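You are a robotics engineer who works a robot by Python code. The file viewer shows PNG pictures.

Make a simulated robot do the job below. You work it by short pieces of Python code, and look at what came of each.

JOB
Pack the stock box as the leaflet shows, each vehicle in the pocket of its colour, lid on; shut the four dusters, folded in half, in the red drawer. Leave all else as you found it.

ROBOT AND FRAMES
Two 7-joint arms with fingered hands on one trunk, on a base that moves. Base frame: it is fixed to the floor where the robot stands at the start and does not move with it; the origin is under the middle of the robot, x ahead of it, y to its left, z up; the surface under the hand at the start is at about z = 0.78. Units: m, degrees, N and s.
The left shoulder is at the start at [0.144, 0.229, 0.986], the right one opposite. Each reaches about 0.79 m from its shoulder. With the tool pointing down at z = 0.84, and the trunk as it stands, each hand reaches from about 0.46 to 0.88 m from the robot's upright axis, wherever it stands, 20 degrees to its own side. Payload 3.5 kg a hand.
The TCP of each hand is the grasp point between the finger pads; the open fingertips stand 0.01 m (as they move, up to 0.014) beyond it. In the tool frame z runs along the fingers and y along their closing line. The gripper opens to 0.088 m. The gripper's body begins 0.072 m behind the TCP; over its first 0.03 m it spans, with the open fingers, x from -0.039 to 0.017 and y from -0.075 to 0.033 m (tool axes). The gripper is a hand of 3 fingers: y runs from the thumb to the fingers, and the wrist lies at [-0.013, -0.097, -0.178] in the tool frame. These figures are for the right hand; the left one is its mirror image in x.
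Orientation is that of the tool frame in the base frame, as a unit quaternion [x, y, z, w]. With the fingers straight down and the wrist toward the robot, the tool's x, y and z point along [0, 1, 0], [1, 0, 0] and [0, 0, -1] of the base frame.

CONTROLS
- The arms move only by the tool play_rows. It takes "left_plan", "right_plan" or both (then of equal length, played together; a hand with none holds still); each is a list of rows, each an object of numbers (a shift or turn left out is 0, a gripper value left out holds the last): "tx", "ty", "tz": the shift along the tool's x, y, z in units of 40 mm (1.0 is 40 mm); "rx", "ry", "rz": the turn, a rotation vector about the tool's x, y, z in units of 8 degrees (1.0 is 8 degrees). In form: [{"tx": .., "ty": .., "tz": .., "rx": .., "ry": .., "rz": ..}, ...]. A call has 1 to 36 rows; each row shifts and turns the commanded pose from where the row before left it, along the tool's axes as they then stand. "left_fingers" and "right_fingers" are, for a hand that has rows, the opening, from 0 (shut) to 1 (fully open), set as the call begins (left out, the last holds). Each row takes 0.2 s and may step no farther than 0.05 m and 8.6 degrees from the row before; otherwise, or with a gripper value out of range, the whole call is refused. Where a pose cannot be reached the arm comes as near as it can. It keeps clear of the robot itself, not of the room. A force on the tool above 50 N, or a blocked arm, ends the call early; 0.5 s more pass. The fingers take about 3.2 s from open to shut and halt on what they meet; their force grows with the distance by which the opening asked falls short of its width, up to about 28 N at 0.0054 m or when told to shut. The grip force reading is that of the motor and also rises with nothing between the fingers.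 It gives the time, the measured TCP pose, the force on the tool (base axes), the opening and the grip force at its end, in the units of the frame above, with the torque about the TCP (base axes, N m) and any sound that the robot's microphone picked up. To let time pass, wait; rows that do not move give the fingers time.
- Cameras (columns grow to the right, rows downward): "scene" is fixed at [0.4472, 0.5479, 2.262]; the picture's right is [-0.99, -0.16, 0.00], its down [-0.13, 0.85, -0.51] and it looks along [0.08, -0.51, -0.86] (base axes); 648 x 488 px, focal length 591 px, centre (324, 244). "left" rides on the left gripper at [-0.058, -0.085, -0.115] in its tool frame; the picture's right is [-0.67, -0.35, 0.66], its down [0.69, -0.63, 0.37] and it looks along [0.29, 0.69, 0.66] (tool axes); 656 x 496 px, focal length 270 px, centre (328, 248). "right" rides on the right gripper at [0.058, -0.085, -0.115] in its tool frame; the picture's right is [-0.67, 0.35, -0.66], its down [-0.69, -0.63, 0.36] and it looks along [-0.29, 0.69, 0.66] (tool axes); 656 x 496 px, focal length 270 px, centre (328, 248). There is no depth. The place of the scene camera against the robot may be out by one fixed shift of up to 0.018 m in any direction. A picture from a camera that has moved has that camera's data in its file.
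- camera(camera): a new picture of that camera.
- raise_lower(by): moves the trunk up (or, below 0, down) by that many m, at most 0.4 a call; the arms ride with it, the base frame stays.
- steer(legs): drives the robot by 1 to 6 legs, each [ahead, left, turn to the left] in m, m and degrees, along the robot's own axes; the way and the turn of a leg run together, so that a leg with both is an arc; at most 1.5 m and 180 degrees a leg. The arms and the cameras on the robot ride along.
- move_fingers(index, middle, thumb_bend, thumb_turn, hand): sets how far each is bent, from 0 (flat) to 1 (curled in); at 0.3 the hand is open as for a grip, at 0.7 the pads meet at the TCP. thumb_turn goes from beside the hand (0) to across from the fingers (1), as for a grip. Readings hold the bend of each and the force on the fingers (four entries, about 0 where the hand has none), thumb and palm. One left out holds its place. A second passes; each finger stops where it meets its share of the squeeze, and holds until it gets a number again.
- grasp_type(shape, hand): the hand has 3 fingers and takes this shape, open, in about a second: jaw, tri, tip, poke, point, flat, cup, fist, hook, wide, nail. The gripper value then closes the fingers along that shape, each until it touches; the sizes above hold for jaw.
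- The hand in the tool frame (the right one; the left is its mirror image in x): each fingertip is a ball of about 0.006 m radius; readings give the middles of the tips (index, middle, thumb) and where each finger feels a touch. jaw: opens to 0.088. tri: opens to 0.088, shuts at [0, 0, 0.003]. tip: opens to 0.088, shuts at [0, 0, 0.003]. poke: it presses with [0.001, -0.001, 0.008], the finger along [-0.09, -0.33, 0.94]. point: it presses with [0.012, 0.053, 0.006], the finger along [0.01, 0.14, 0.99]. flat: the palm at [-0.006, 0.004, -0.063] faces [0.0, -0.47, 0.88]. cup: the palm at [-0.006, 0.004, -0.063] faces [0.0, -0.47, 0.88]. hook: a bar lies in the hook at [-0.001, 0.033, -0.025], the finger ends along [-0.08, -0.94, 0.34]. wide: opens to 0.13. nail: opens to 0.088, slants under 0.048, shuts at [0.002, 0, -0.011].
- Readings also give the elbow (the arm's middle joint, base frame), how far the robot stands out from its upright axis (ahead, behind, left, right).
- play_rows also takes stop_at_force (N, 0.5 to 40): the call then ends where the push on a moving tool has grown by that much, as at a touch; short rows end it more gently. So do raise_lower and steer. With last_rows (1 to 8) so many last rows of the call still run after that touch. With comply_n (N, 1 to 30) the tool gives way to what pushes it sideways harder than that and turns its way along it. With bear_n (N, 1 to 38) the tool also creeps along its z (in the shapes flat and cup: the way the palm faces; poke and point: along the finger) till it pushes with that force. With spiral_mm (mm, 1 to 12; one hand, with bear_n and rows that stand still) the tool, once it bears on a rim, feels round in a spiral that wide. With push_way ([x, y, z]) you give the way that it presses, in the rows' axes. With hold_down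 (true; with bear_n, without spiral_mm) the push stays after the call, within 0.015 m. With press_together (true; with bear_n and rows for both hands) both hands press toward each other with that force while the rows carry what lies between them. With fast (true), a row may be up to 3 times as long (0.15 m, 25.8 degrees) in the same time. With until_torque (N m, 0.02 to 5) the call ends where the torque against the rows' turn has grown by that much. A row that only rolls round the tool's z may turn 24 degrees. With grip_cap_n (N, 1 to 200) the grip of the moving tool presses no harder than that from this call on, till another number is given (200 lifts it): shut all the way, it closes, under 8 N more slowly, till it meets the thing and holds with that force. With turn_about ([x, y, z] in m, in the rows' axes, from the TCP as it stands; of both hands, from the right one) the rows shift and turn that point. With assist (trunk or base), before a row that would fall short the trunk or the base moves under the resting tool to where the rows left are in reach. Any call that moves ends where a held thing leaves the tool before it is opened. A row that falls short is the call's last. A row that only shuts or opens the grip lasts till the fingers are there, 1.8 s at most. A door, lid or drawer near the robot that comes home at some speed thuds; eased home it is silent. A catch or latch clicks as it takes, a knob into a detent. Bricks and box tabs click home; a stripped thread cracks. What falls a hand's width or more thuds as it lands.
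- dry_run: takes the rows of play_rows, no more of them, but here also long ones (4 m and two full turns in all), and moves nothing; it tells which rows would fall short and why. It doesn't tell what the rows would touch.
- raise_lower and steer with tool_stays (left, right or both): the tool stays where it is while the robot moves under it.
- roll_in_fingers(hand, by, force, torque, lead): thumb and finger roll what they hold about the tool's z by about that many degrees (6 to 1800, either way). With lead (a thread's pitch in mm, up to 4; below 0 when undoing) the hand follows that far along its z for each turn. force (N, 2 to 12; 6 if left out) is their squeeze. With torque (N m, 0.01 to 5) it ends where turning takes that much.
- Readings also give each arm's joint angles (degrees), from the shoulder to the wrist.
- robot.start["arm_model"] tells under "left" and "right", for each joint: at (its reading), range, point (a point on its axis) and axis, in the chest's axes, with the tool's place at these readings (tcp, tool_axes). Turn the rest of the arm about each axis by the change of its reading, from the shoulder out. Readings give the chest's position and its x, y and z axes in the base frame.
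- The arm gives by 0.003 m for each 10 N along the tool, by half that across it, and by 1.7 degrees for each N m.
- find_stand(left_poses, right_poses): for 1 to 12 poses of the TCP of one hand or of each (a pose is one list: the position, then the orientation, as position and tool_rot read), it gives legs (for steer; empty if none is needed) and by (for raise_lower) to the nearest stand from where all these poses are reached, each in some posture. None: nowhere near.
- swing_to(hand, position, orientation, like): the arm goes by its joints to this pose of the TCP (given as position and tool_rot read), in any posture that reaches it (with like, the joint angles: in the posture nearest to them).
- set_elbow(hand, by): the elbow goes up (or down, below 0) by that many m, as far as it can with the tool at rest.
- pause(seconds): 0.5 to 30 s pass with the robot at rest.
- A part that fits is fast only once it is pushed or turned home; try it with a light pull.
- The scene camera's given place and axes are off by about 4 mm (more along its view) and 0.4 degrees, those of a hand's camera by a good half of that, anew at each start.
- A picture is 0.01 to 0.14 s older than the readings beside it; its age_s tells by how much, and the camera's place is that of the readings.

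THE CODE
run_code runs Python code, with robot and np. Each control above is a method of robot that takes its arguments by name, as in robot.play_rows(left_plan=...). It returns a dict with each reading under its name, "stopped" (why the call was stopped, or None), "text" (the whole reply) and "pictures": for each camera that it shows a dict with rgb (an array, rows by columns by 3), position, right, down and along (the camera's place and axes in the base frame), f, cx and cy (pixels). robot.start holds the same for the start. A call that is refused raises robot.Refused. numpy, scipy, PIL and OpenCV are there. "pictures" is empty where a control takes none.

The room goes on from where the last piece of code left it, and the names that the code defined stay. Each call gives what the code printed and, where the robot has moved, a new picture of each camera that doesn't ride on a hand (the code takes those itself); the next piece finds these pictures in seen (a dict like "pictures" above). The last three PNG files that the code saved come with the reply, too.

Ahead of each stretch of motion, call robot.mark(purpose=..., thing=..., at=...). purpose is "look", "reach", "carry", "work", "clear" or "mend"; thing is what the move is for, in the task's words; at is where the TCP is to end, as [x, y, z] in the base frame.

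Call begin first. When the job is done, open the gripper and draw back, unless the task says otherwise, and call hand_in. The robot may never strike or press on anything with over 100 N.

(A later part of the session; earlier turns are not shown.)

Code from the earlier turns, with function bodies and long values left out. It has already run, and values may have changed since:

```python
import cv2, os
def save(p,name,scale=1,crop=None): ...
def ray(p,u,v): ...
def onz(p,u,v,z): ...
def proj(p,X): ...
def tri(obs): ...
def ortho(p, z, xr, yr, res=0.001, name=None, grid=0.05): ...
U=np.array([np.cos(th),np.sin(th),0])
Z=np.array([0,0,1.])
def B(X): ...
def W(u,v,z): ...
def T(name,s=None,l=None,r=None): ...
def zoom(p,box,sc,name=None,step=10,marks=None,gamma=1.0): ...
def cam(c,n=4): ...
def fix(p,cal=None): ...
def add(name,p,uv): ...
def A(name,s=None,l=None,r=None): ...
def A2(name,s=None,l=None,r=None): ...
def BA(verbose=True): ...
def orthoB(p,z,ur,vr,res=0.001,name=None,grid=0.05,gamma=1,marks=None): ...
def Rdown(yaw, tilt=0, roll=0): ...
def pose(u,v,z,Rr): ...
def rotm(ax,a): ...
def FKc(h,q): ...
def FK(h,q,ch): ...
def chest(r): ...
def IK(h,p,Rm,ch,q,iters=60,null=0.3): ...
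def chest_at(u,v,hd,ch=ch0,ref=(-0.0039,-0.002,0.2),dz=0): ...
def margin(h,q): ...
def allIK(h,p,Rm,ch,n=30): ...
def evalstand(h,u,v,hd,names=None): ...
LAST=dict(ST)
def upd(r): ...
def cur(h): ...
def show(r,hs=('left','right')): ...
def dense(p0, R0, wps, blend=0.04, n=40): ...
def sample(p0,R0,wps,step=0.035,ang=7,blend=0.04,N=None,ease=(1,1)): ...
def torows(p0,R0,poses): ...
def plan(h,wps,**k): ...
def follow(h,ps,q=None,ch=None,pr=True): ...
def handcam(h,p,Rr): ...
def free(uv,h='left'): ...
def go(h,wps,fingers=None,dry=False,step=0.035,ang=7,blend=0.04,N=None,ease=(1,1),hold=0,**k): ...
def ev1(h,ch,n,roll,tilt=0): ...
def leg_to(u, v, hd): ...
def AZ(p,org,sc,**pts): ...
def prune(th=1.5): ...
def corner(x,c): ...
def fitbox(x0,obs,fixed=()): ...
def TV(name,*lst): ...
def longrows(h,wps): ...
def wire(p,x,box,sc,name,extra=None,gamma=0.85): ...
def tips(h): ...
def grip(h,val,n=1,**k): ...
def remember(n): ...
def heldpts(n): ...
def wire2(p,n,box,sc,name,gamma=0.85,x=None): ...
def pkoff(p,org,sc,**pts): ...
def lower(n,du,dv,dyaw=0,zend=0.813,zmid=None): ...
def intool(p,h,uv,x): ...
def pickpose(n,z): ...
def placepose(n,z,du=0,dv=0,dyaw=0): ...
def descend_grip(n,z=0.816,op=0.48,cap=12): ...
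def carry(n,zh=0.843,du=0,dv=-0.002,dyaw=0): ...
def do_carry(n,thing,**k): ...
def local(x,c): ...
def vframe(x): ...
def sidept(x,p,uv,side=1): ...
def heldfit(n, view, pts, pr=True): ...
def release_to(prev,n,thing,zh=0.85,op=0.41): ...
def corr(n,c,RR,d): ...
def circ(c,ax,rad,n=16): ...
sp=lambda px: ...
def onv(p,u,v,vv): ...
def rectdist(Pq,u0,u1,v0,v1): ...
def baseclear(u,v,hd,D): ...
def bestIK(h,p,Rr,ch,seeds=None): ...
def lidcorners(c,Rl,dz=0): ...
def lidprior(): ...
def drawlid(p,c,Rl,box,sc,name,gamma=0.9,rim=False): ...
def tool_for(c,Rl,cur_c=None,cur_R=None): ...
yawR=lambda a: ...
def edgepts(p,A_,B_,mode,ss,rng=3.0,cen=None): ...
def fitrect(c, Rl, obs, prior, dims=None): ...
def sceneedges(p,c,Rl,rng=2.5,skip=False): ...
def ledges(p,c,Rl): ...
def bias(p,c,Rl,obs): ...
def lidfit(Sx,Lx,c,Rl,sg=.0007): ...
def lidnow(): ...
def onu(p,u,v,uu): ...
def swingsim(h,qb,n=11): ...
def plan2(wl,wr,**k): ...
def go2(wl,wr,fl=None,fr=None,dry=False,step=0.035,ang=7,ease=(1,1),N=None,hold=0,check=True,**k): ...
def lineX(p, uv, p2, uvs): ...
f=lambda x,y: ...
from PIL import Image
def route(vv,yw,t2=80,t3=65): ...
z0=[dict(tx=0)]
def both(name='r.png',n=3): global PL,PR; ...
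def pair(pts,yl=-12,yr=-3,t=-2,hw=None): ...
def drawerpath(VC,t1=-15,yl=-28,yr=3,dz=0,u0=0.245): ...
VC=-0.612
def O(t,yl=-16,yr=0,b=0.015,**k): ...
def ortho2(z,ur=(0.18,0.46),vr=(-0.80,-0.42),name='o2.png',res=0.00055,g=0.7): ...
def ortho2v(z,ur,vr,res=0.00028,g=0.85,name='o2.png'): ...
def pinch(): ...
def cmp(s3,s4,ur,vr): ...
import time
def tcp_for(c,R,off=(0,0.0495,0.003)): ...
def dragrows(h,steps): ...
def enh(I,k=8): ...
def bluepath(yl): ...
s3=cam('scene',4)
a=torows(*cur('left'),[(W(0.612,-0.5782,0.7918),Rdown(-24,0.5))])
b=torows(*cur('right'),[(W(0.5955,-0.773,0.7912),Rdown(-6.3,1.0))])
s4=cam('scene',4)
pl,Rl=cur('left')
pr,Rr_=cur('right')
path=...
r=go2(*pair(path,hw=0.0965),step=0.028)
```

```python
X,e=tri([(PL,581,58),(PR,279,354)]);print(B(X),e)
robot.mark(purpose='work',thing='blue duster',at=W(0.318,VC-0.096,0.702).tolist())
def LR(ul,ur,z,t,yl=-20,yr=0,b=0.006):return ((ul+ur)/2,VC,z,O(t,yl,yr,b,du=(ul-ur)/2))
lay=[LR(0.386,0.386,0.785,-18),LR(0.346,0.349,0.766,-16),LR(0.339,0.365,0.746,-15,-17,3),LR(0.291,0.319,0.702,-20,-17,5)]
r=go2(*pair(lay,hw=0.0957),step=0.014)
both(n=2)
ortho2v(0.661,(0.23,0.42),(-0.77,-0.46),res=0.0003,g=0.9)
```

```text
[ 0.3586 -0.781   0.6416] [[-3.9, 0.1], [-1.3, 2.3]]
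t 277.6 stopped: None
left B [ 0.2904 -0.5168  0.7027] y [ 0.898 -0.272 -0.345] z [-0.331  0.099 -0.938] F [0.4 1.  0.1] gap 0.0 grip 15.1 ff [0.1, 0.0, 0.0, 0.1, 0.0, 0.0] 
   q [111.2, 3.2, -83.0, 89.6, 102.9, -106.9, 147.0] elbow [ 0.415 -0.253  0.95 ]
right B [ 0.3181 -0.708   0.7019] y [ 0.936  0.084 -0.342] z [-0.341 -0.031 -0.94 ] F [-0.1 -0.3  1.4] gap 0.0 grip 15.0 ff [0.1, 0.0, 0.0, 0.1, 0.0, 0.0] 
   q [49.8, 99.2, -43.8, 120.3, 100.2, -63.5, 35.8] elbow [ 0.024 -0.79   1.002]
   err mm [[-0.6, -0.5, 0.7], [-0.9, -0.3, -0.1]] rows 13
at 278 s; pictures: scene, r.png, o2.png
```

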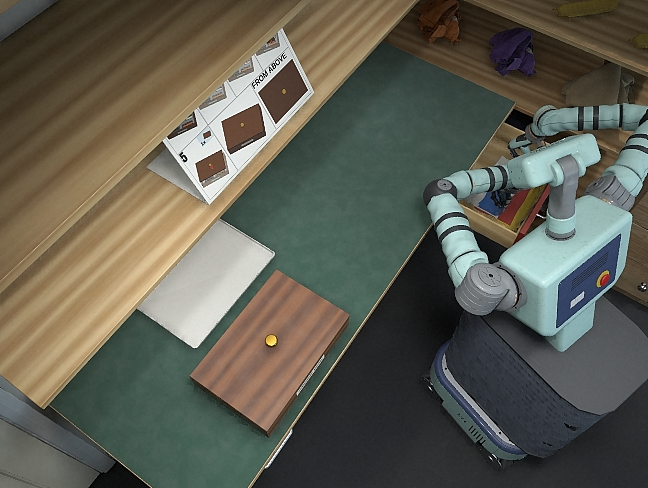

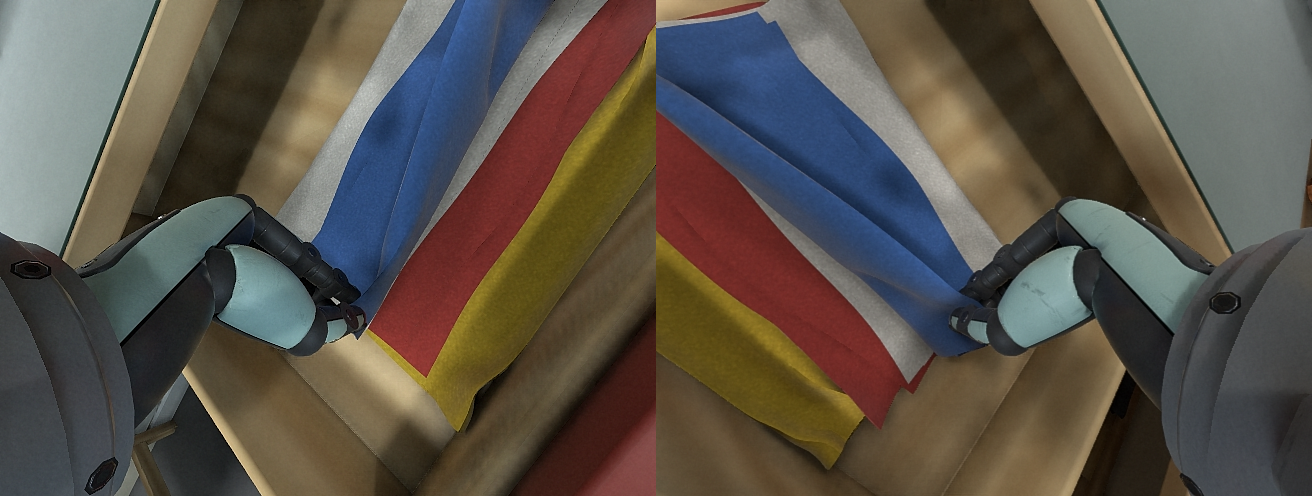

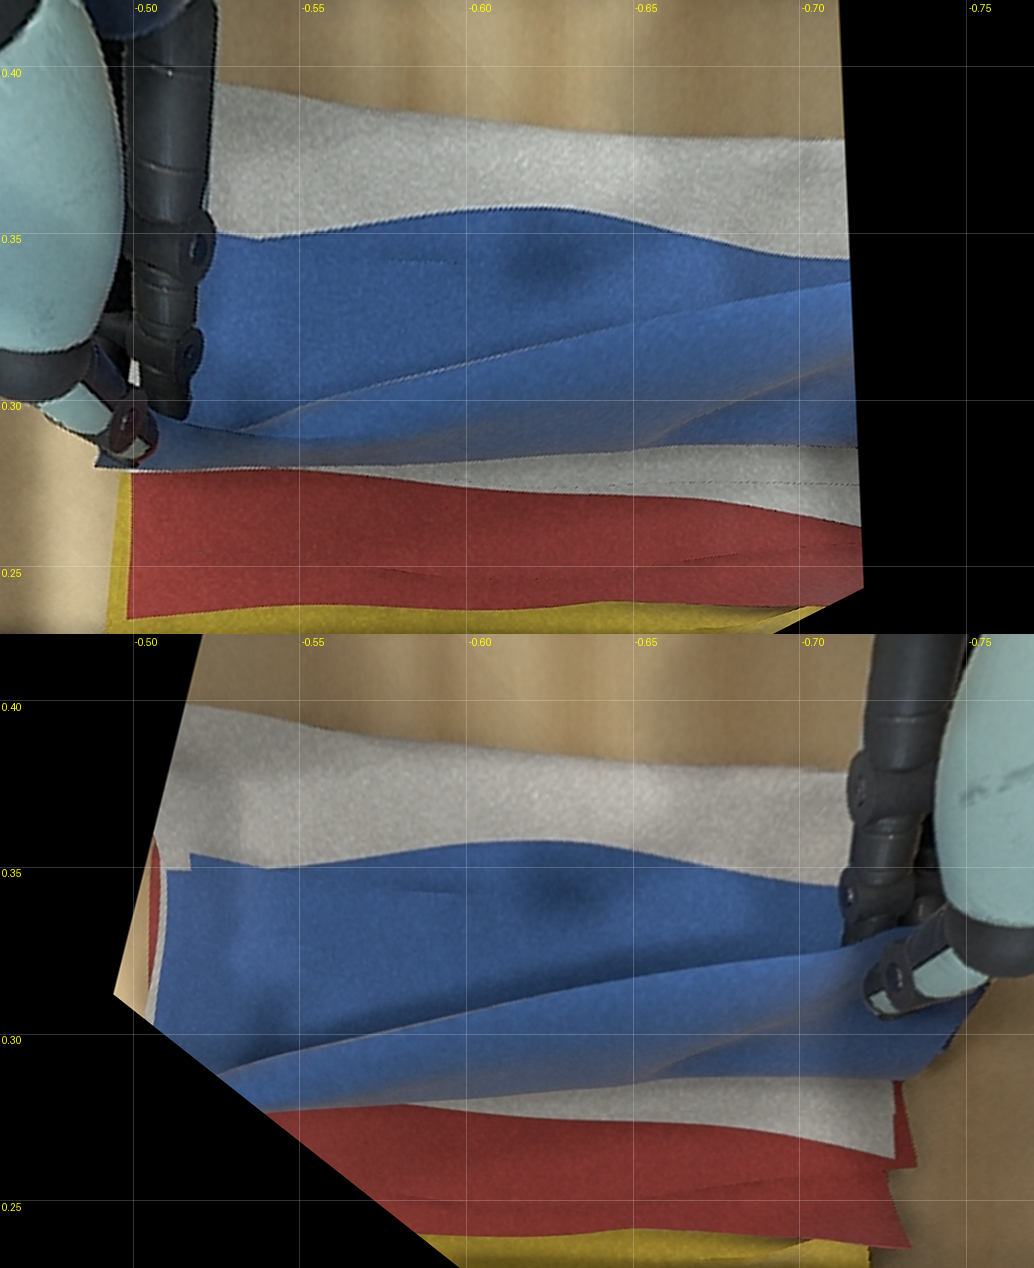

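```python
robot.mark(purpose='work',thing='blue duster',at=W(0.295,VC-0.096,0.679).tolist())
r=go2(*pair([LR(0.266,0.296,0.679,-25,-17,5)],hw=0.0957),step=0.01)
both(n=3)
ortho2v(0.661,(0.21,0.40),(-0.78,-0.47),res=0.0003,g=0.75)
```

```text
t 279.2 stopped: None
left B [ 0.2658 -0.5157  0.6788] y [ 0.867 -0.267 -0.42 ] z [-0.4    0.126 -0.908] F [1.1 0.2 0.4] gap 0.0 grip 15.4 ff [0.0, 0.0, 0.1, 0.0, 0.0, 0.0] 
   q [107.9, 0.5, -83.8, 87.4, 102.7, -104.5, 145.3] elbow [ 0.407 -0.258  0.929]
right B [ 0.2961 -0.7079  0.6798] y [ 0.903  0.081 -0.422] z [-0.42  -0.04  -0.907] F [1.1 0.2 0.3] gap 0.0 grip 15.6 ff [0.1, 0.0, 0.0, 0.1, 0.0, 0.1] 
   q [48.5, 98.0, -45.9, 120.4, 99.6, -66.4, 37.0] elbow [ 0.024 -0.791  0.994]
   err mm [[-0.2, 0.6, -0.2], [0.1, -0.2, 0.8]] rows 6
at 279 s; pictures: scene, r.png, o2.png
```

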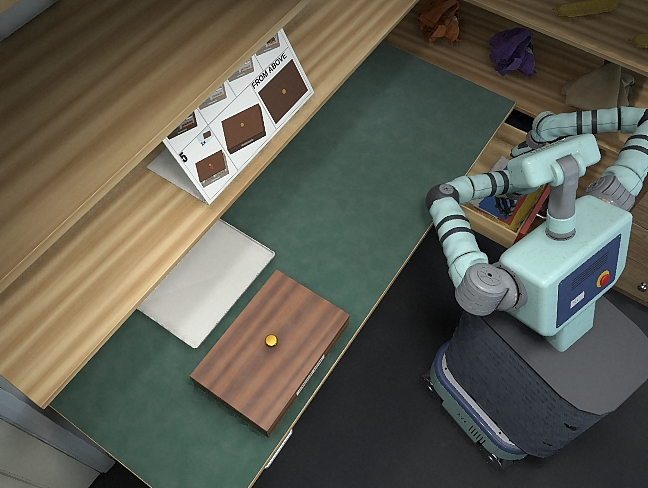

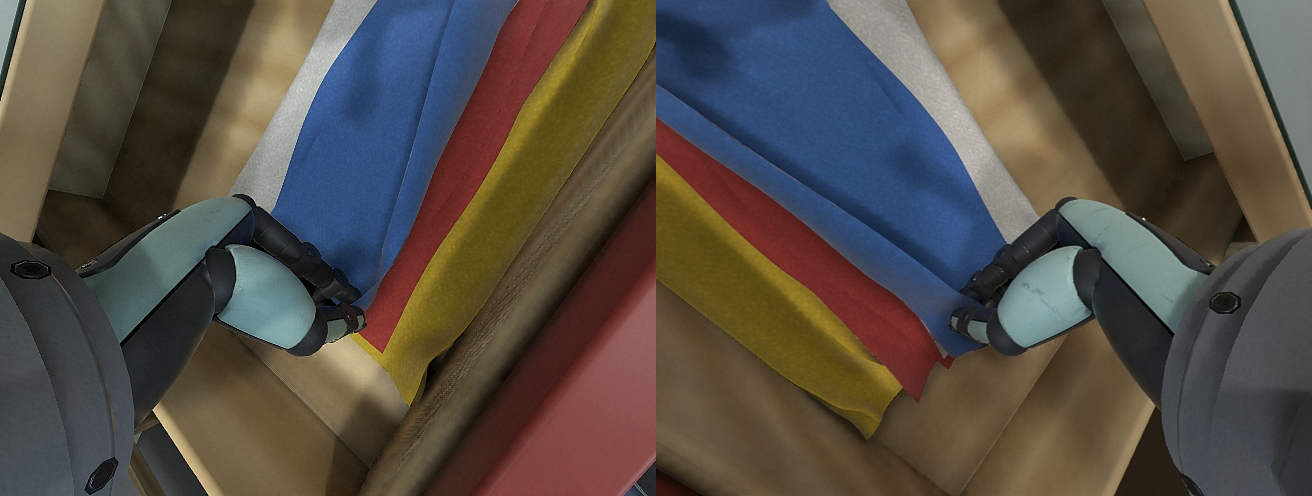

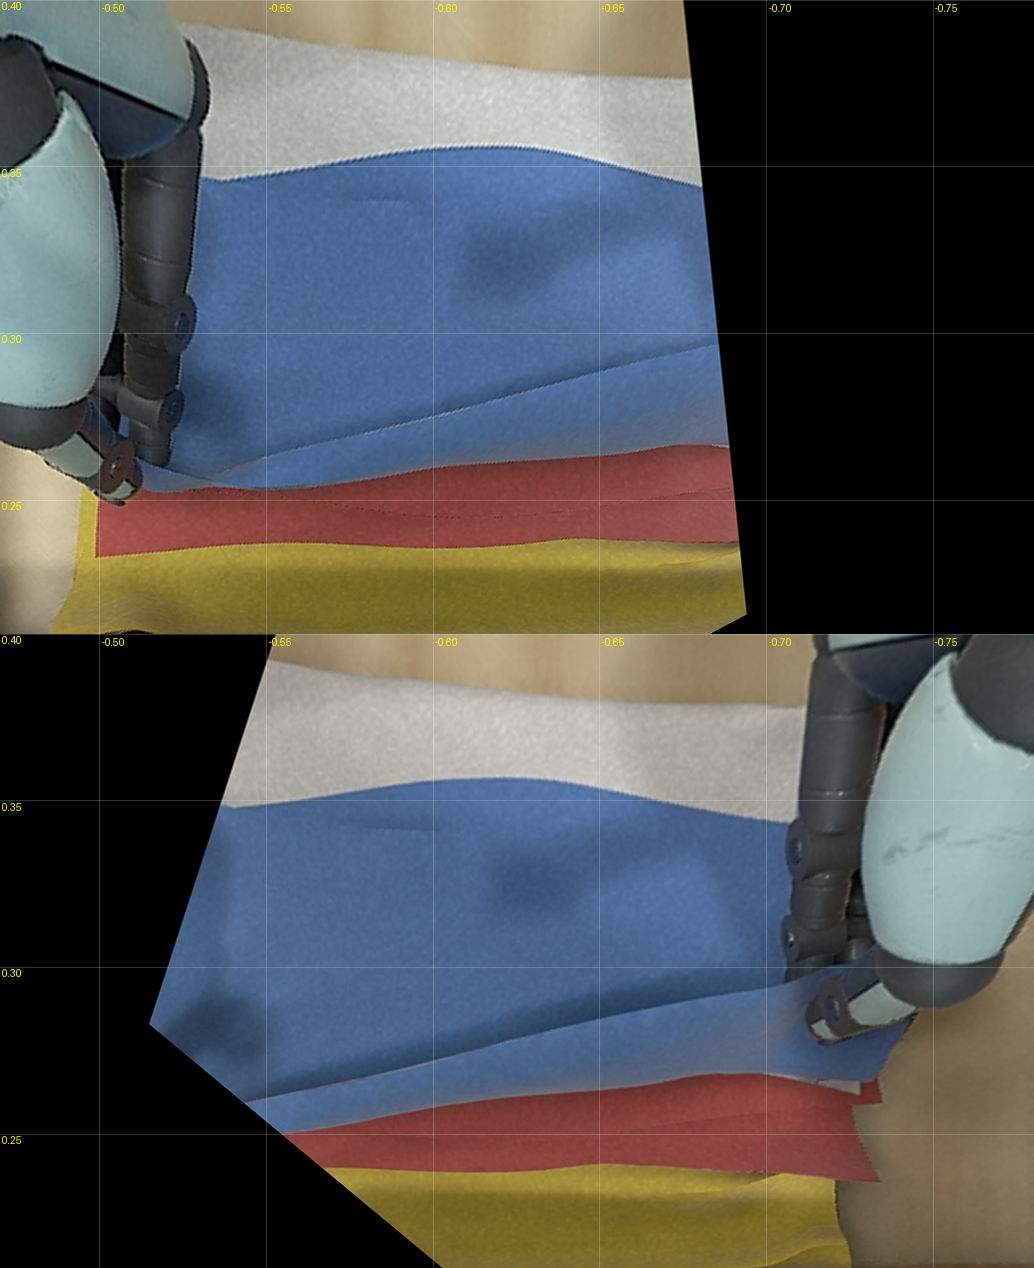

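```python
path=[LR(0.256,0.275,0.684,-27,-19,4),LR(0.247,0.254,0.692,-30,-22,2,b=0.01),LR(0.258,0.26,0.73,-30,-24,0,b=0.02),LR(0.30,0.30,0.785,-22,-24,0)]
a,pa,b,pb=plan2(*pair(path,hw=0.096),step=0.016)
d=robot.dry_run(left_plan=a,right_plan=b)['text'].split('\n')[0];print(d)
if 'every row' in d:
    robot.mark(purpose='clear',thing='blue duster',at=W(0.30,VC-0.096,0.785).tolist())
    r=upd(robot.play_rows(left_plan=z0,right_plan=z0,left_fingers=0.22,right_fingers=0.25));show(r)
    r=go2(*pair(path,hw=0.096),step=0.016)
    both(n=3)
    ortho2v(0.661,(0.19,0.41),(-0.78,-0.47),res=0.00033,g=0.75)
```

```text
every row is in reach
t 280.3 stopped: None
left B [ 0.2659 -0.5158  0.679 ] y [ 0.867 -0.267 -0.421] z [-0.402  0.125 -0.907] F [1.  0.4 0.4] gap 0.0192 grip 0.2 ff [0.0, 0.0, 0.0, 0.0, 0.0, 0.0] 
   q [108.0, 0.5, -83.8, 87.4, 102.7, -104.5, 145.3] elbow [ 0.407 -0.258  0.929]
right B [ 0.2961 -0.708   0.68  ] y [ 0.903  0.081 -0.422] z [-0.42  -0.04  -0.907] F [1.2 0.  0.3] gap 0.0216 grip 0.1 ff [0.1, 0.0, 0.0, 0.1, 0.0, 0.1] 
   q [48.6, 98.0, -45.9, 120.4, 99.7, -66.5, 37.0] elbow [ 0.024 -0.791  0.994]
t 283.1 stopped: None
left B [ 0.2998 -0.5155  0.7848] y [ 0.847 -0.374 -0.378] z [-0.344  0.156 -0.926] F [-1.2  0.1 -0.5] gap 0.0196 grip 0.0 ff [0.0, 0.0, 0.1, 0.1, 0.1, 0.0] 
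   q [118.5, 8.1, -75.3, 90.9, 114.5, -111.3, 138.4] elbow [ 0.425 -0.244  0.998]
right B [ 0.3004 -0.7079  0.7848] y [ 0.926 -0.003 -0.377] z [-0.377  0.004 -0.926] F [-0.4 -1.3 -0.1] gap 0.0216 grip 0.1 ff [0.1, 0.0, 0.1, 0.1, 0.1, 0.0] 
   q [54.8, 110.4, -38.6, 124.0, 117.1, -71.4, 39.8] elbow [ 0.002 -0.775  1.058]
   err mm [[-0.2, 0.5, -0.2], [0.4, 0.1, -0.2]] rows 11
at 283 s; pictures: scene, r.png, o2.png
```

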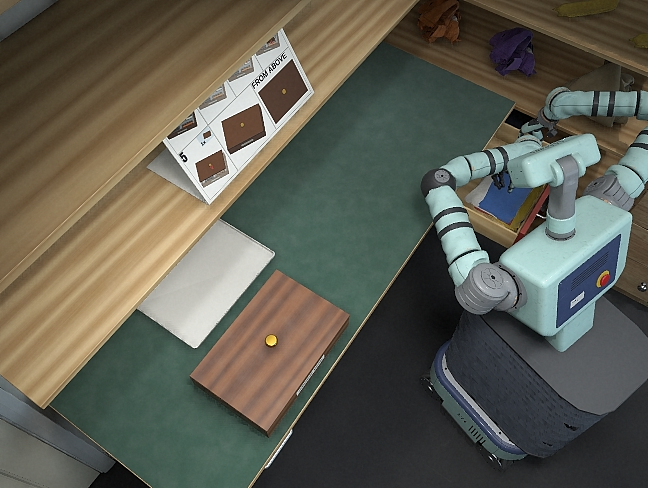

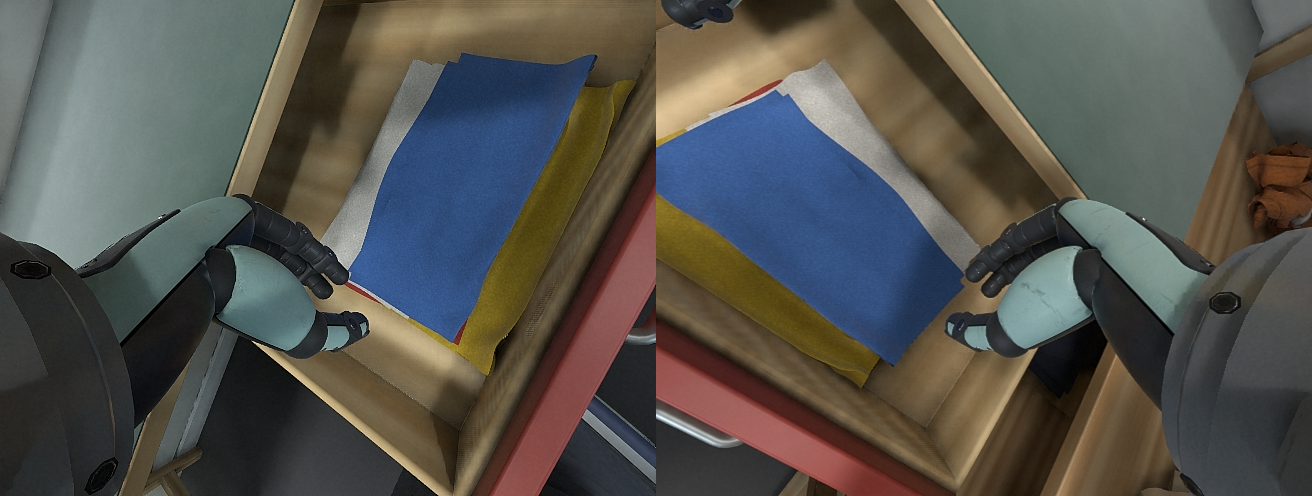

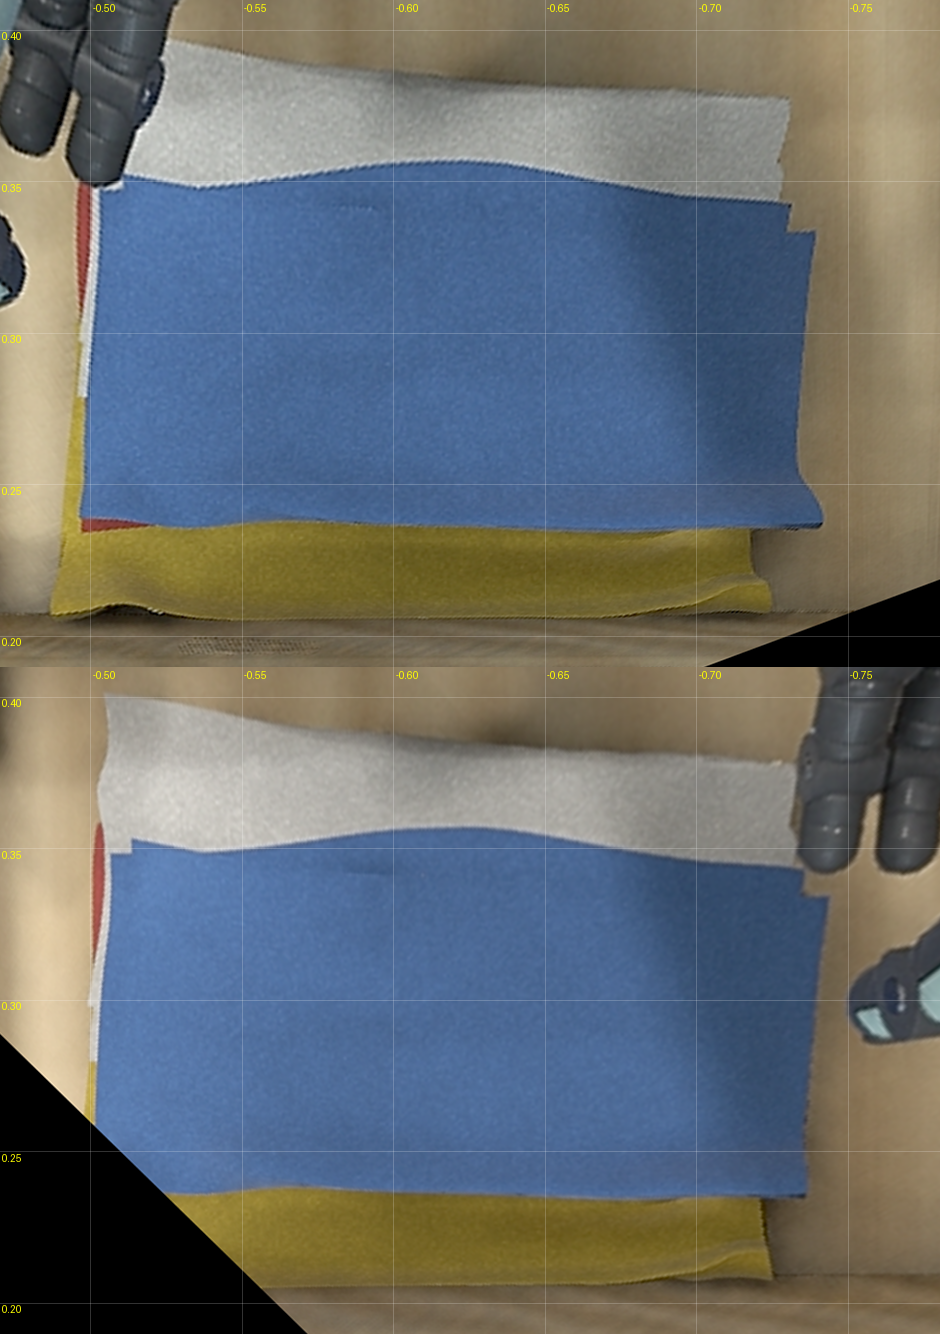

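```python
wr1=[(W(0.22,-0.738,0.788),Rdown(4,-12),0.03),(W(0.146,-0.748,0.778),Rdown(8,0),0.02),(W(0.143,-0.748,0.728),Rdown(8,12))]
wr2=[(W(0.24,-0.742,0.712),Rdown(5,35),0.04),(W(0.34,-0.736,0.69),Rdown(2,58),0.04),(W(0.425,-0.732,0.677),Rdown(0,70))]
wr3=[(W(0.465,-0.732,0.677),Rdown(0,70))]
wl1=[(W(0.33,-0.47,0.85),Rdown(-26,-14),0.04),(W(0.42,-0.24,0.90),Rdown(-25,0))]
rows,ps=plan('right',wr1+wr2+wr3,step=0.03)
print(len(rows),robot.dry_run(right_plan=rows)['text'].split('\n')[0][:400])
o=follow('right',ps)
go2(wl1,wr1,dry=True)
```

```text
20 every row is in reach
[ 0.288 -0.712  0.785] [ 53. 115. -41. 125. 117. -64.  34.] m 19.0 e 0.0 elb [-0.01 -0.77  1.08] wr [ 0.26 -0.73  0.99]
[ 0.266 -0.721  0.786] [ 53. 124. -47. 128. 118. -50.  22.] m 16.0 e 0.0 elb [-0.03 -0.75  1.11] wr [ 0.23 -0.74  0.99]
[ 0.239 -0.731  0.787] [ 58. 132. -59. 131. 122. -39.   7.] m 13.0 e 0.0 elb [-0.05 -0.72  1.13] wr [ 0.19 -0.75  0.98]
[ 0.21  -0.739  0.786] [ 67. 138. -74. 133. 127. -33.  -9.] m 9.0 e 0.0 elb [-0.09 -0.7   1.14] wr [ 0.15 -0.76  0.98]
[ 0.182 -0.743  0.783] [ 79. 143. -89. 135. 133. -32. -26.] m 4.0 e 0.0 elb [-0.12 -0.69  1.12] wr [ 0.11 -0.76  0.97]
[ 0.154 -0.747  0.777] [  90.  147. -103.  134.  140.  -34.  -43.] m 0.0 e 0.014 elb [-0.15 -0.68  1.1 ] wr [ 0.07 -0.77  0.95]
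[ 0.144 -0.748  0.753] [  98.  147. -117.  132.  148.  -31.  -62.] m 0.0 e 0.022 elb [-0.16 -0.68  1.08] wr [ 0.05 -0.78  0.91]
[ 0.152 -0.747  0.731] [ 106.  147. -128.  129.  157.  -28.  -79.] m 0.0 e 0.021 elb [-0.17 -0.68  1.05] wr [ 0.04 -0.78  0.88]
[ 0.176 -0.746  0.723] [ 115.  147. -136.  127.  163.  -26.  -88.] m 0.0 e 0.019 elb [-0.17 -0.69  1.02] wr [ 0.05 -0.78  0.86]
[ 0.204 -0.744  0.718] [ 126.  147. -144.  125.  164.  -24.  -94.] m 0.0 e 0.02 elb [-0.17 -0.7   0.99] wr [ 0.07 -0.78  0.84]
[ 0.233 -0.742  0.713] [ 138.  147. -147.  122.  164.  -23.  -99.] m 0.0 e 0.05 elb [-0.15 -0.71  0.96] wr [ 0.1  -0.78  0.85]
[ 0.262 -0.741  0.707] [ 148.  147. -147.  122.  164.  -22. -106.] m 0.0 e 0.107 elb [-0.14 -0.72  0.94] wr [ 0.13 -0.79  0.87]
[ 0.29  -0.739  0.701] [ 157.  147. -147.  122.  164.  -20. -114.] m 0.0 e 0.164 elb [-0.12 -0.73  0.92] wr [ 0.16 -0.78  0.9 ]
[ 0.319 -0.737  0.695] [ 165.  147. -147.  123.  164.  -20. -123.] m 0.0 e 0.221 elb [-0.1  -0.73  0.91] wr [ 0.18 -0.77  0.93]
[ 0.347 -0.736  0.689] [ 170.  147. -147.  123.  164.  -19. -132.] m 0.0 e 0.257 elb [-0.09 -0.74  0.9 ] wr [ 0.19 -0.77  0.94]
[ 0.376 -0.734  0.684] [ 170.  147. -147.  117.  164.  -20. -136.] m 0.0 e 0.251 elb [-0.09 -0.74  0.9 ] wr [ 0.19 -0.8   0.93]
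[ 0.405 -0.733  0.68 ] [ 170.  147. -147.  111.  164.  -20. -138.] m 0.0 e 0.257 elb [-0.09 -0.74  0.9 ] wr [ 0.18 -0.83  0.93]
[ 0.434 -0.732  0.677] [ 170.  147. -147.  108.  164.  -20. -139.] m 0.0 e 0.27 elb [-0.09 -0.74  0.9 ] wr [ 0.18 -0.84  0.92]
[ 0.455 -0.732  0.677] [ 170.  147. -147.  106.  164.  -18. -139.] m 0.0 e 0.282 elb [-0.09 -0.74  0.9 ] wr [ 0.17 -0.85  0.92]
[ 0.465 -0.732  0.677] [ 170.  147. -147.  106.  164.  -17. -138.] m 0.0 e 0.288 elb [-0.09 -0.74  0.9 ] wr [ 0.17 -0.85  0.92]
12 left hand would fall short: row 11 (row 11: joint 4 at its end (1 is at the shoulder); short by 0.02 m and 1.0 degrees; another posture of the arm reaches the last pose; with assist the robot looks for a place from which the rows are in reach)
left fingertips at the last pose, as now bent (base frame): [[0.286, -0.41, 0.895], [0.297, -0.402, 0.895], [0.269, -0.382, 0.895]]
right fingertips at the last pose, as now bent (base frame): [[-0.168, -0.74, 0.728], [-0.173, -0.753, 0.729], [-0.203, -0.734, 0.722]]
at 283 s; pictures: scene
```

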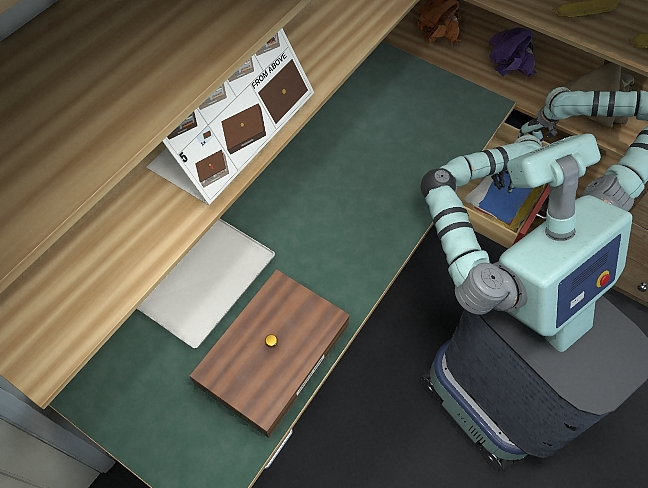

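```python
wl1=[(W(0.34,-0.49,0.855),Rdown(-26,-14),0.04),(W(0.48,-0.36,0.89),Rdown(-25,0))]
robot.mark(purpose='reach',thing='red drawer',at=W(0.143,-0.748,0.728).tolist())
r=go2(wl1,wr1,fl=1.0,fr=0.0,step=0.028)
if r is not None:
    both(n=1)
    rows,ps=plan('right',wr2+wr3,step=0.02)
    print(len(rows),robot.dry_run(right_plan=rows)['text'].split('\n')[0][:400])
    o=follow('right',ps)
```

```text
t 287.4 stopped: None
left B [ 0.481  -0.36    0.8893] y [ 0.906 -0.423  0.001] z [-0.    -0.003 -1.   ] F [-1.7  0.2  0.1] gap 0.0872 grip 0.0 ff [0.0, 0.1, 0.0, 0.0, 0.0, 0.1] 
   q [113.3, 50.4, -64.3, 121.5, 106.0, -116.8, 126.5] elbow [ 0.495 -0.037  1.034]
right B [ 0.1438 -0.7489  0.7279] y [0.968 0.137 0.208] z [ 0.206  0.029 -0.978] F [ 1.3  1.5 -0.3] gap 0.0 grip 2.7 ff [0.0, 0.0, 0.1, 0.0, 0.0, 0.0] 
   q [-13.6, 28.4, 59.7, 129.3, 120.3, -100.9, -9.2] elbow [-0.168 -0.596  0.754]
   err mm [[1.0, -0.0, -0.7], [0.8, -0.9, -0.1]] rows 12
19 every row is in reach
[ 0.152 -0.748  0.727] [-13.  28.  58. 129. 119. -98. -11.] m 15.0 e 0.0 elb [-0.16 -0.6   0.75] wr [ 0.02 -0.78  0.88]
[ 0.167 -0.747  0.724] [-11.  26.  57. 128. 117. -95. -13.] m 16.0 e 0.0 elb [-0.15 -0.59  0.74] wr [ 0.02 -0.78  0.86]
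[ 0.186 -0.746  0.721] [ -8.  24.  55. 127. 115. -92. -16.] m 17.0 e 0.0 elb [-0.14 -0.58  0.73] wr [ 0.03 -0.78  0.85]
[ 0.204 -0.745  0.718] [ -6.  21.  54. 126. 113. -89. -20.] m 18.0 e 0.0 elb [-0.13 -0.57  0.71] wr [ 0.04 -0.77  0.83]
[ 0.223 -0.743  0.715] [ -3.  18.  52. 125. 112. -86. -23.] m 19.0 e 0.0 elb [-0.11 -0.56  0.7 ] wr [ 0.05 -0.77  0.82]
[ 0.241 -0.742  0.711] [ -0.  15.  51. 124. 111. -83. -28.] m 20.0 e 0.0 elb [-0.1  -0.55  0.69] wr [ 0.06 -0.77  0.8 ]
[ 0.26  -0.741  0.708] [  2.  13.  50. 122. 111. -81. -32.] m 22.0 e 0.0 elb [-0.08 -0.55  0.68] wr [ 0.07 -0.77  0.78]
[ 0.278 -0.74   0.704] [  5.  10.  49. 119. 110. -78. -37.] m 25.0 e 0.0 elb [-0.06 -0.54  0.68] wr [ 0.09 -0.77  0.77]
[ 0.296 -0.739  0.7  ] [  7.   8.  48. 117. 111. -76. -43.] m 27.0 e 0.0 elb [-0.05 -0.53  0.67] wr [ 0.1  -0.76  0.75]
[ 0.315 -0.738  0.696] [ 10.   5.  47. 114. 112. -73. -49.] m 28.0 e 0.0 elb [-0.03 -0.52  0.67] wr [ 0.12 -0.76  0.73]
[ 0.333 -0.736  0.692] [ 13.   4.  47. 110. 114. -72. -54.] m 27.0 e 0.0 elb [-0.01 -0.51  0.66] wr [ 0.13 -0.76  0.71]
[ 0.352 -0.736  0.688] [ 15.   2.  46. 107. 115. -70. -59.] m 25.0 e 0.0 elb [ 0.   -0.51  0.66] wr [ 0.15 -0.75  0.7 ]
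[ 0.37  -0.735  0.685] [ 18.   1.  46. 104. 117. -69. -64.] m 24.0 e 0.0 elb [ 0.02 -0.51  0.66] wr [ 0.17 -0.75  0.68]
[ 0.389 -0.734  0.683] [ 21.   0.  46. 100. 119. -68. -69.] m 23.0 e 0.0 elb [ 0.04 -0.51  0.66] wr [ 0.19 -0.75  0.67]
[ 0.408 -0.733  0.68 ] [ 24.  -1.  46.  96. 120. -68. -74.] m 22.0 e 0.0 elb [ 0.05 -0.5   0.66] wr [ 0.21 -0.75  0.66]
[ 0.426 -0.732  0.678] [ 27.  -1.  47.  93. 122. -68. -78.] m 22.0 e 0.0 elb [ 0.07 -0.5   0.66] wr [ 0.23 -0.75  0.65]
[ 0.445 -0.732  0.677] [ 29.  -1.  47.  90. 121. -67. -80.] m 22.0 e 0.0 elb [ 0.08 -0.51  0.66] wr [ 0.25 -0.74  0.65]
[ 0.458 -0.732  0.677] [ 31.  -1.  46.  88. 120. -66. -81.] m 22.0 e 0.0 elb [ 0.09 -0.51  0.67] wr [ 0.26 -0.74  0.65]
[ 0.465 -0.732  0.677] [ 32.  -1.  46.  87. 120. -66. -81.] m 22.0 e 0.0 elb [ 0.1  -0.51  0.67] wr [ 0.26 -0.74  0.65]
at 288 s; pictures: scene, r.png
```

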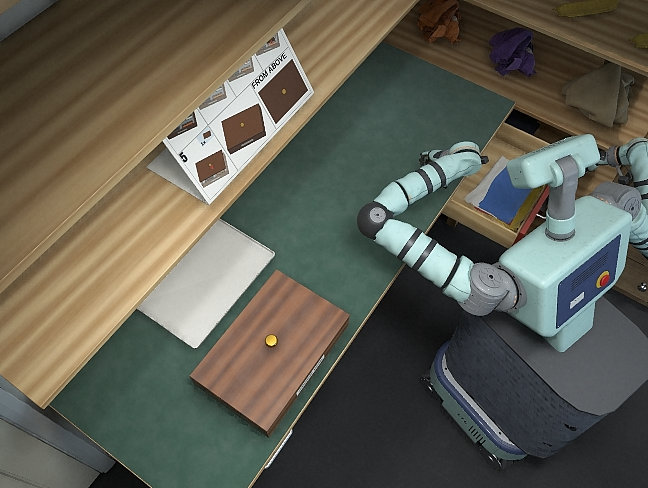

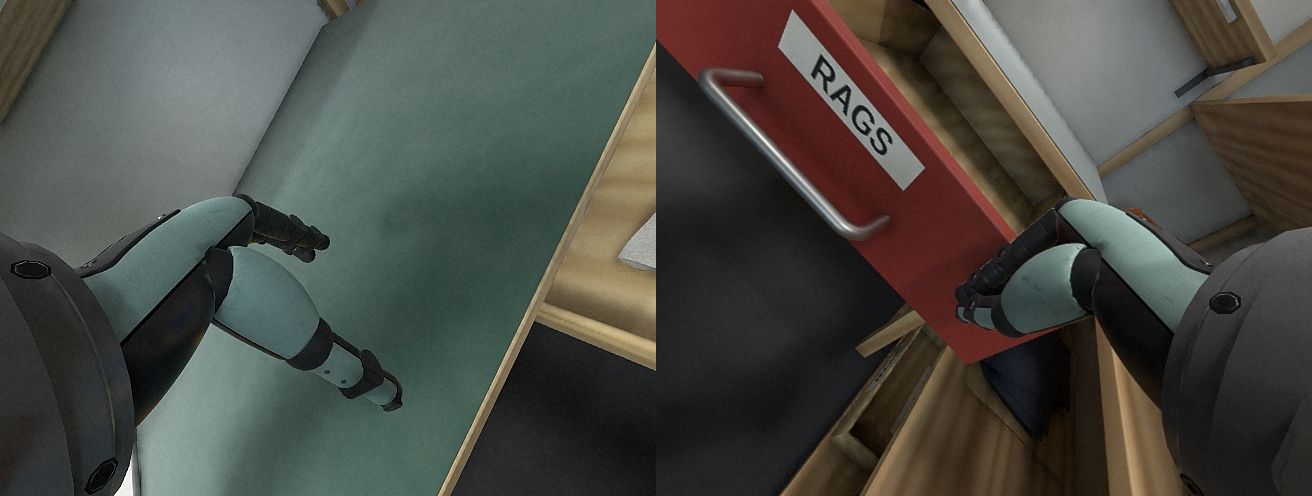

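```python
robot.mark(purpose='work',thing='red drawer',at=W(0.456,-0.732,0.677).tolist())
wr2=[(W(0.24,-0.742,0.712),Rdown(5,35),0.04),(W(0.34,-0.736,0.69),Rdown(2,58),0.04),(W(0.42,-0.732,0.677),Rdown(0,70))]
rows,ps=plan('right',wr2,step=0.017,ease=(2,2))
d=robot.dry_run(right_plan=rows)['text'].split('\n')[0];print(len(rows),d)
if 'every row' in d:
    r=upd(robot.play_rows(right_plan=rows));show(r,['right']);print(r.get('right_touch'),[k for k in r if 'sound' in k or 'heard' in k])
    both(n=1)
```

```text
19 every row is in reach
t 291.9 stopped: None
right B [ 0.4189 -0.7317  0.6768] y [0.344 0.001 0.939] z [ 0.939  0.001 -0.344] F [-2.1  4.  -1.3] gap 0.0 grip 2.7 ff [5.0, 0.1, 0.0, 0.0, 0.1, 0.0] 
   q [18.2, 7.2, 33.6, 93.5, 132.5, -55.2, -87.4] elbow [ 0.02  -0.535  0.663]
[[0.0022, -0.0001, 0.0057], None, None] []
at 292 s; pictures: scene, r.png
```

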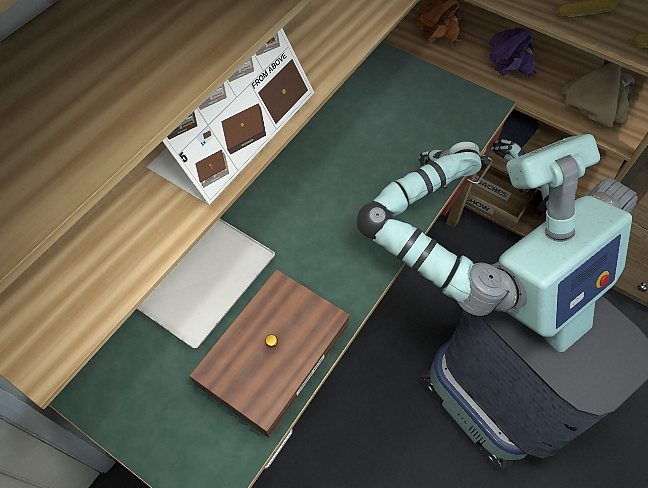

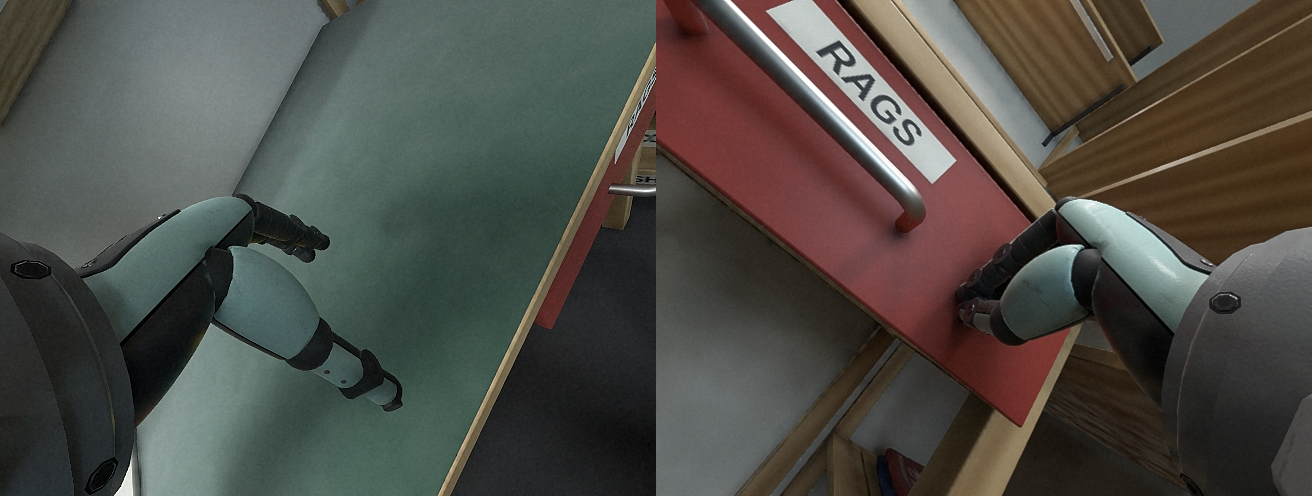

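```python
robot.mark(purpose='work',thing='red drawer',at=W(0.457,-0.732,0.677).tolist())
p,Rr=cur('right')
rows=torows(p,Rr,[(p+U*s,Rr) for s in np.arange(1,12)*0.0045])
r=upd(robot.play_rows(right_plan=rows,stop_at_force=9));show(r,['right']);print(r.get('right_touch'))
print([l for l in r['text'].split('\n') if not l.startswith(('left_','right_'))])
both(n=2)
```

```text
t 294.6 stopped: stopped in row 11 (right hand): the force on the tool changed by as much as was asked; the commanded pose now lies on the row's line, as far along as the tool got
right B [ 0.4575 -0.7316  0.6767] y [0.345 0.002 0.939] z [ 0.939 -0.    -0.345] F [-3.3  3.8 -2.1] gap 0.0 grip 2.7 ff [6.1, 0.0, 0.0, 0.1, 0.0, 0.0] 
   q [23.9, 7.4, 32.7, 88.7, 129.6, -53.3, -88.9] elbow [ 0.051 -0.541  0.664]
[[0.0025, -0.0011, 0.0055], None, None]
['time: 294.6', "right joints allow a turn about the tool's z of: [40.0, -360.0]", 'trunk travel left (down, up): [-0.073, 0.381]', 'robot x, y, heading: [-0.1054, -0.1939, -43.4]', 'stands out: [0.62, 0.26, 0.39, 0.47]', 'chest position: [-0.0448, -0.2535, 0.9763]', 'chest axes: [[0.6747, -0.6359, -0.3748], [0.6861, 0.7275, 0.0007], [0.2722, -0.2576, 0.9271]]', 'heard: thud', "stopped in row 11 (right hand): the force on the tool changed by as much as was asked; the commanded pose now lies on the row's line, as far along as the tool got"]
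at 295 s; pictures: scene, r.png
```

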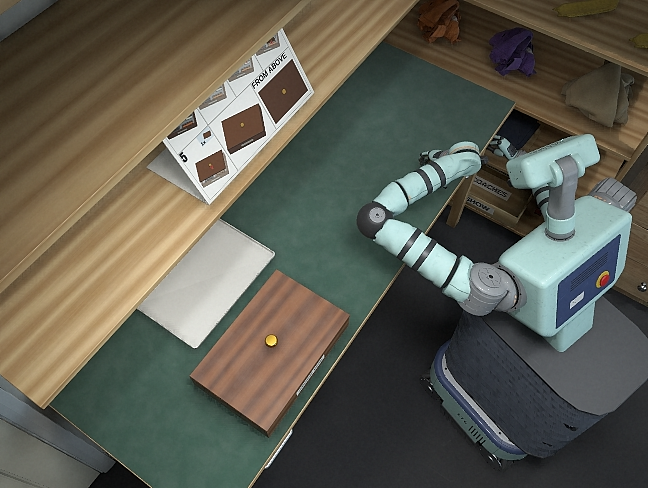

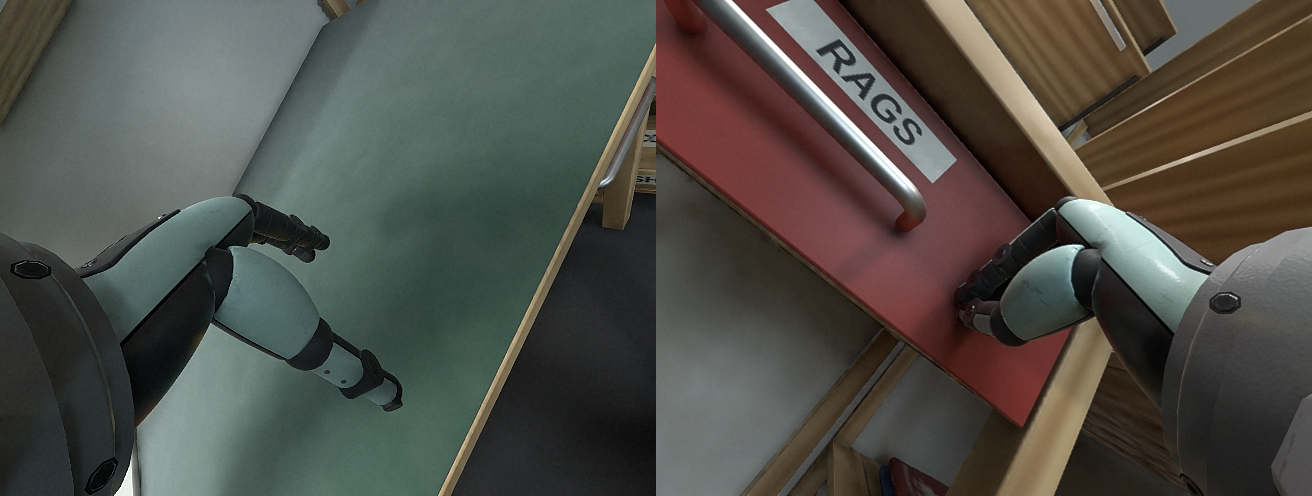

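```python
robot.mark(purpose='clear',thing='red drawer',at=W(0.31,-0.735,0.70).tolist())
rows,ps=plan('right',[(W(0.38,-0.732,0.68),Rdown(0,68),0.03),(W(0.31,-0.735,0.70),Rdown(2,55))],step=0.016,ease=(2,2))
rows+=z0*5
d=robot.dry_run(right_plan=rows)['text'].split('\n')[0];print(len(rows),d)
if 'every row' in d:
    r=upd(robot.play_rows(right_plan=rows,right_fingers=1.0));show(r)
    print([l for l in r['text'].split('\n') if 'heard' in l])
both(n=2)
sf=cam('scene',6)
s0=robot.start['pictures']['scene']
Image.fromarray(np.hstack([s0['rgb'],sf['rgb']])).resize((1944,732),Image.LANCZOS).save('o.png')
dd=np.abs(cv2.GaussianBlur(s0['rgb'].astype(np.float32),(0,0),1)-cv2.GaussianBlur(sf['rgb'].astype(np.float32),(0,0),1)).max(2)
Image.fromarray(np.clip(dd*5,0,255).astype(np.uint8)).resize((1296,976)).save('z.png')
```

```text
17 every row is in reach
t 298.1 stopped: None
left B [ 0.481  -0.36    0.8893] y [ 0.906 -0.423  0.001] z [-0.    -0.003 -1.   ] F [-0.8  0.6  1.4] gap 0.0872 grip 0.1 ff [0.0, 0.0, 0.0, 0.0, 0.0, 0.0] 
   q [113.3, 50.4, -64.4, 121.6, 106.0, -116.8, 126.6] elbow [ 0.494 -0.038  1.034]
right B [ 0.3116 -0.7352  0.6996] y [0.573 0.016 0.819] z [ 0.819  0.027 -0.574] F [ 0.8  4.  -1.4] gap 0.0792 grip 0.1 ff [0.0, 0.0, 0.1, 0.0, 0.0, 0.0] 
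   q [-3.9, 20.2, 31.5, 114.2, 124.3, -46.1, -66.0] elbow [-0.11  -0.568  0.703]
[]
at 301 s; pictures: scene, r.png, o.png, z.png
```

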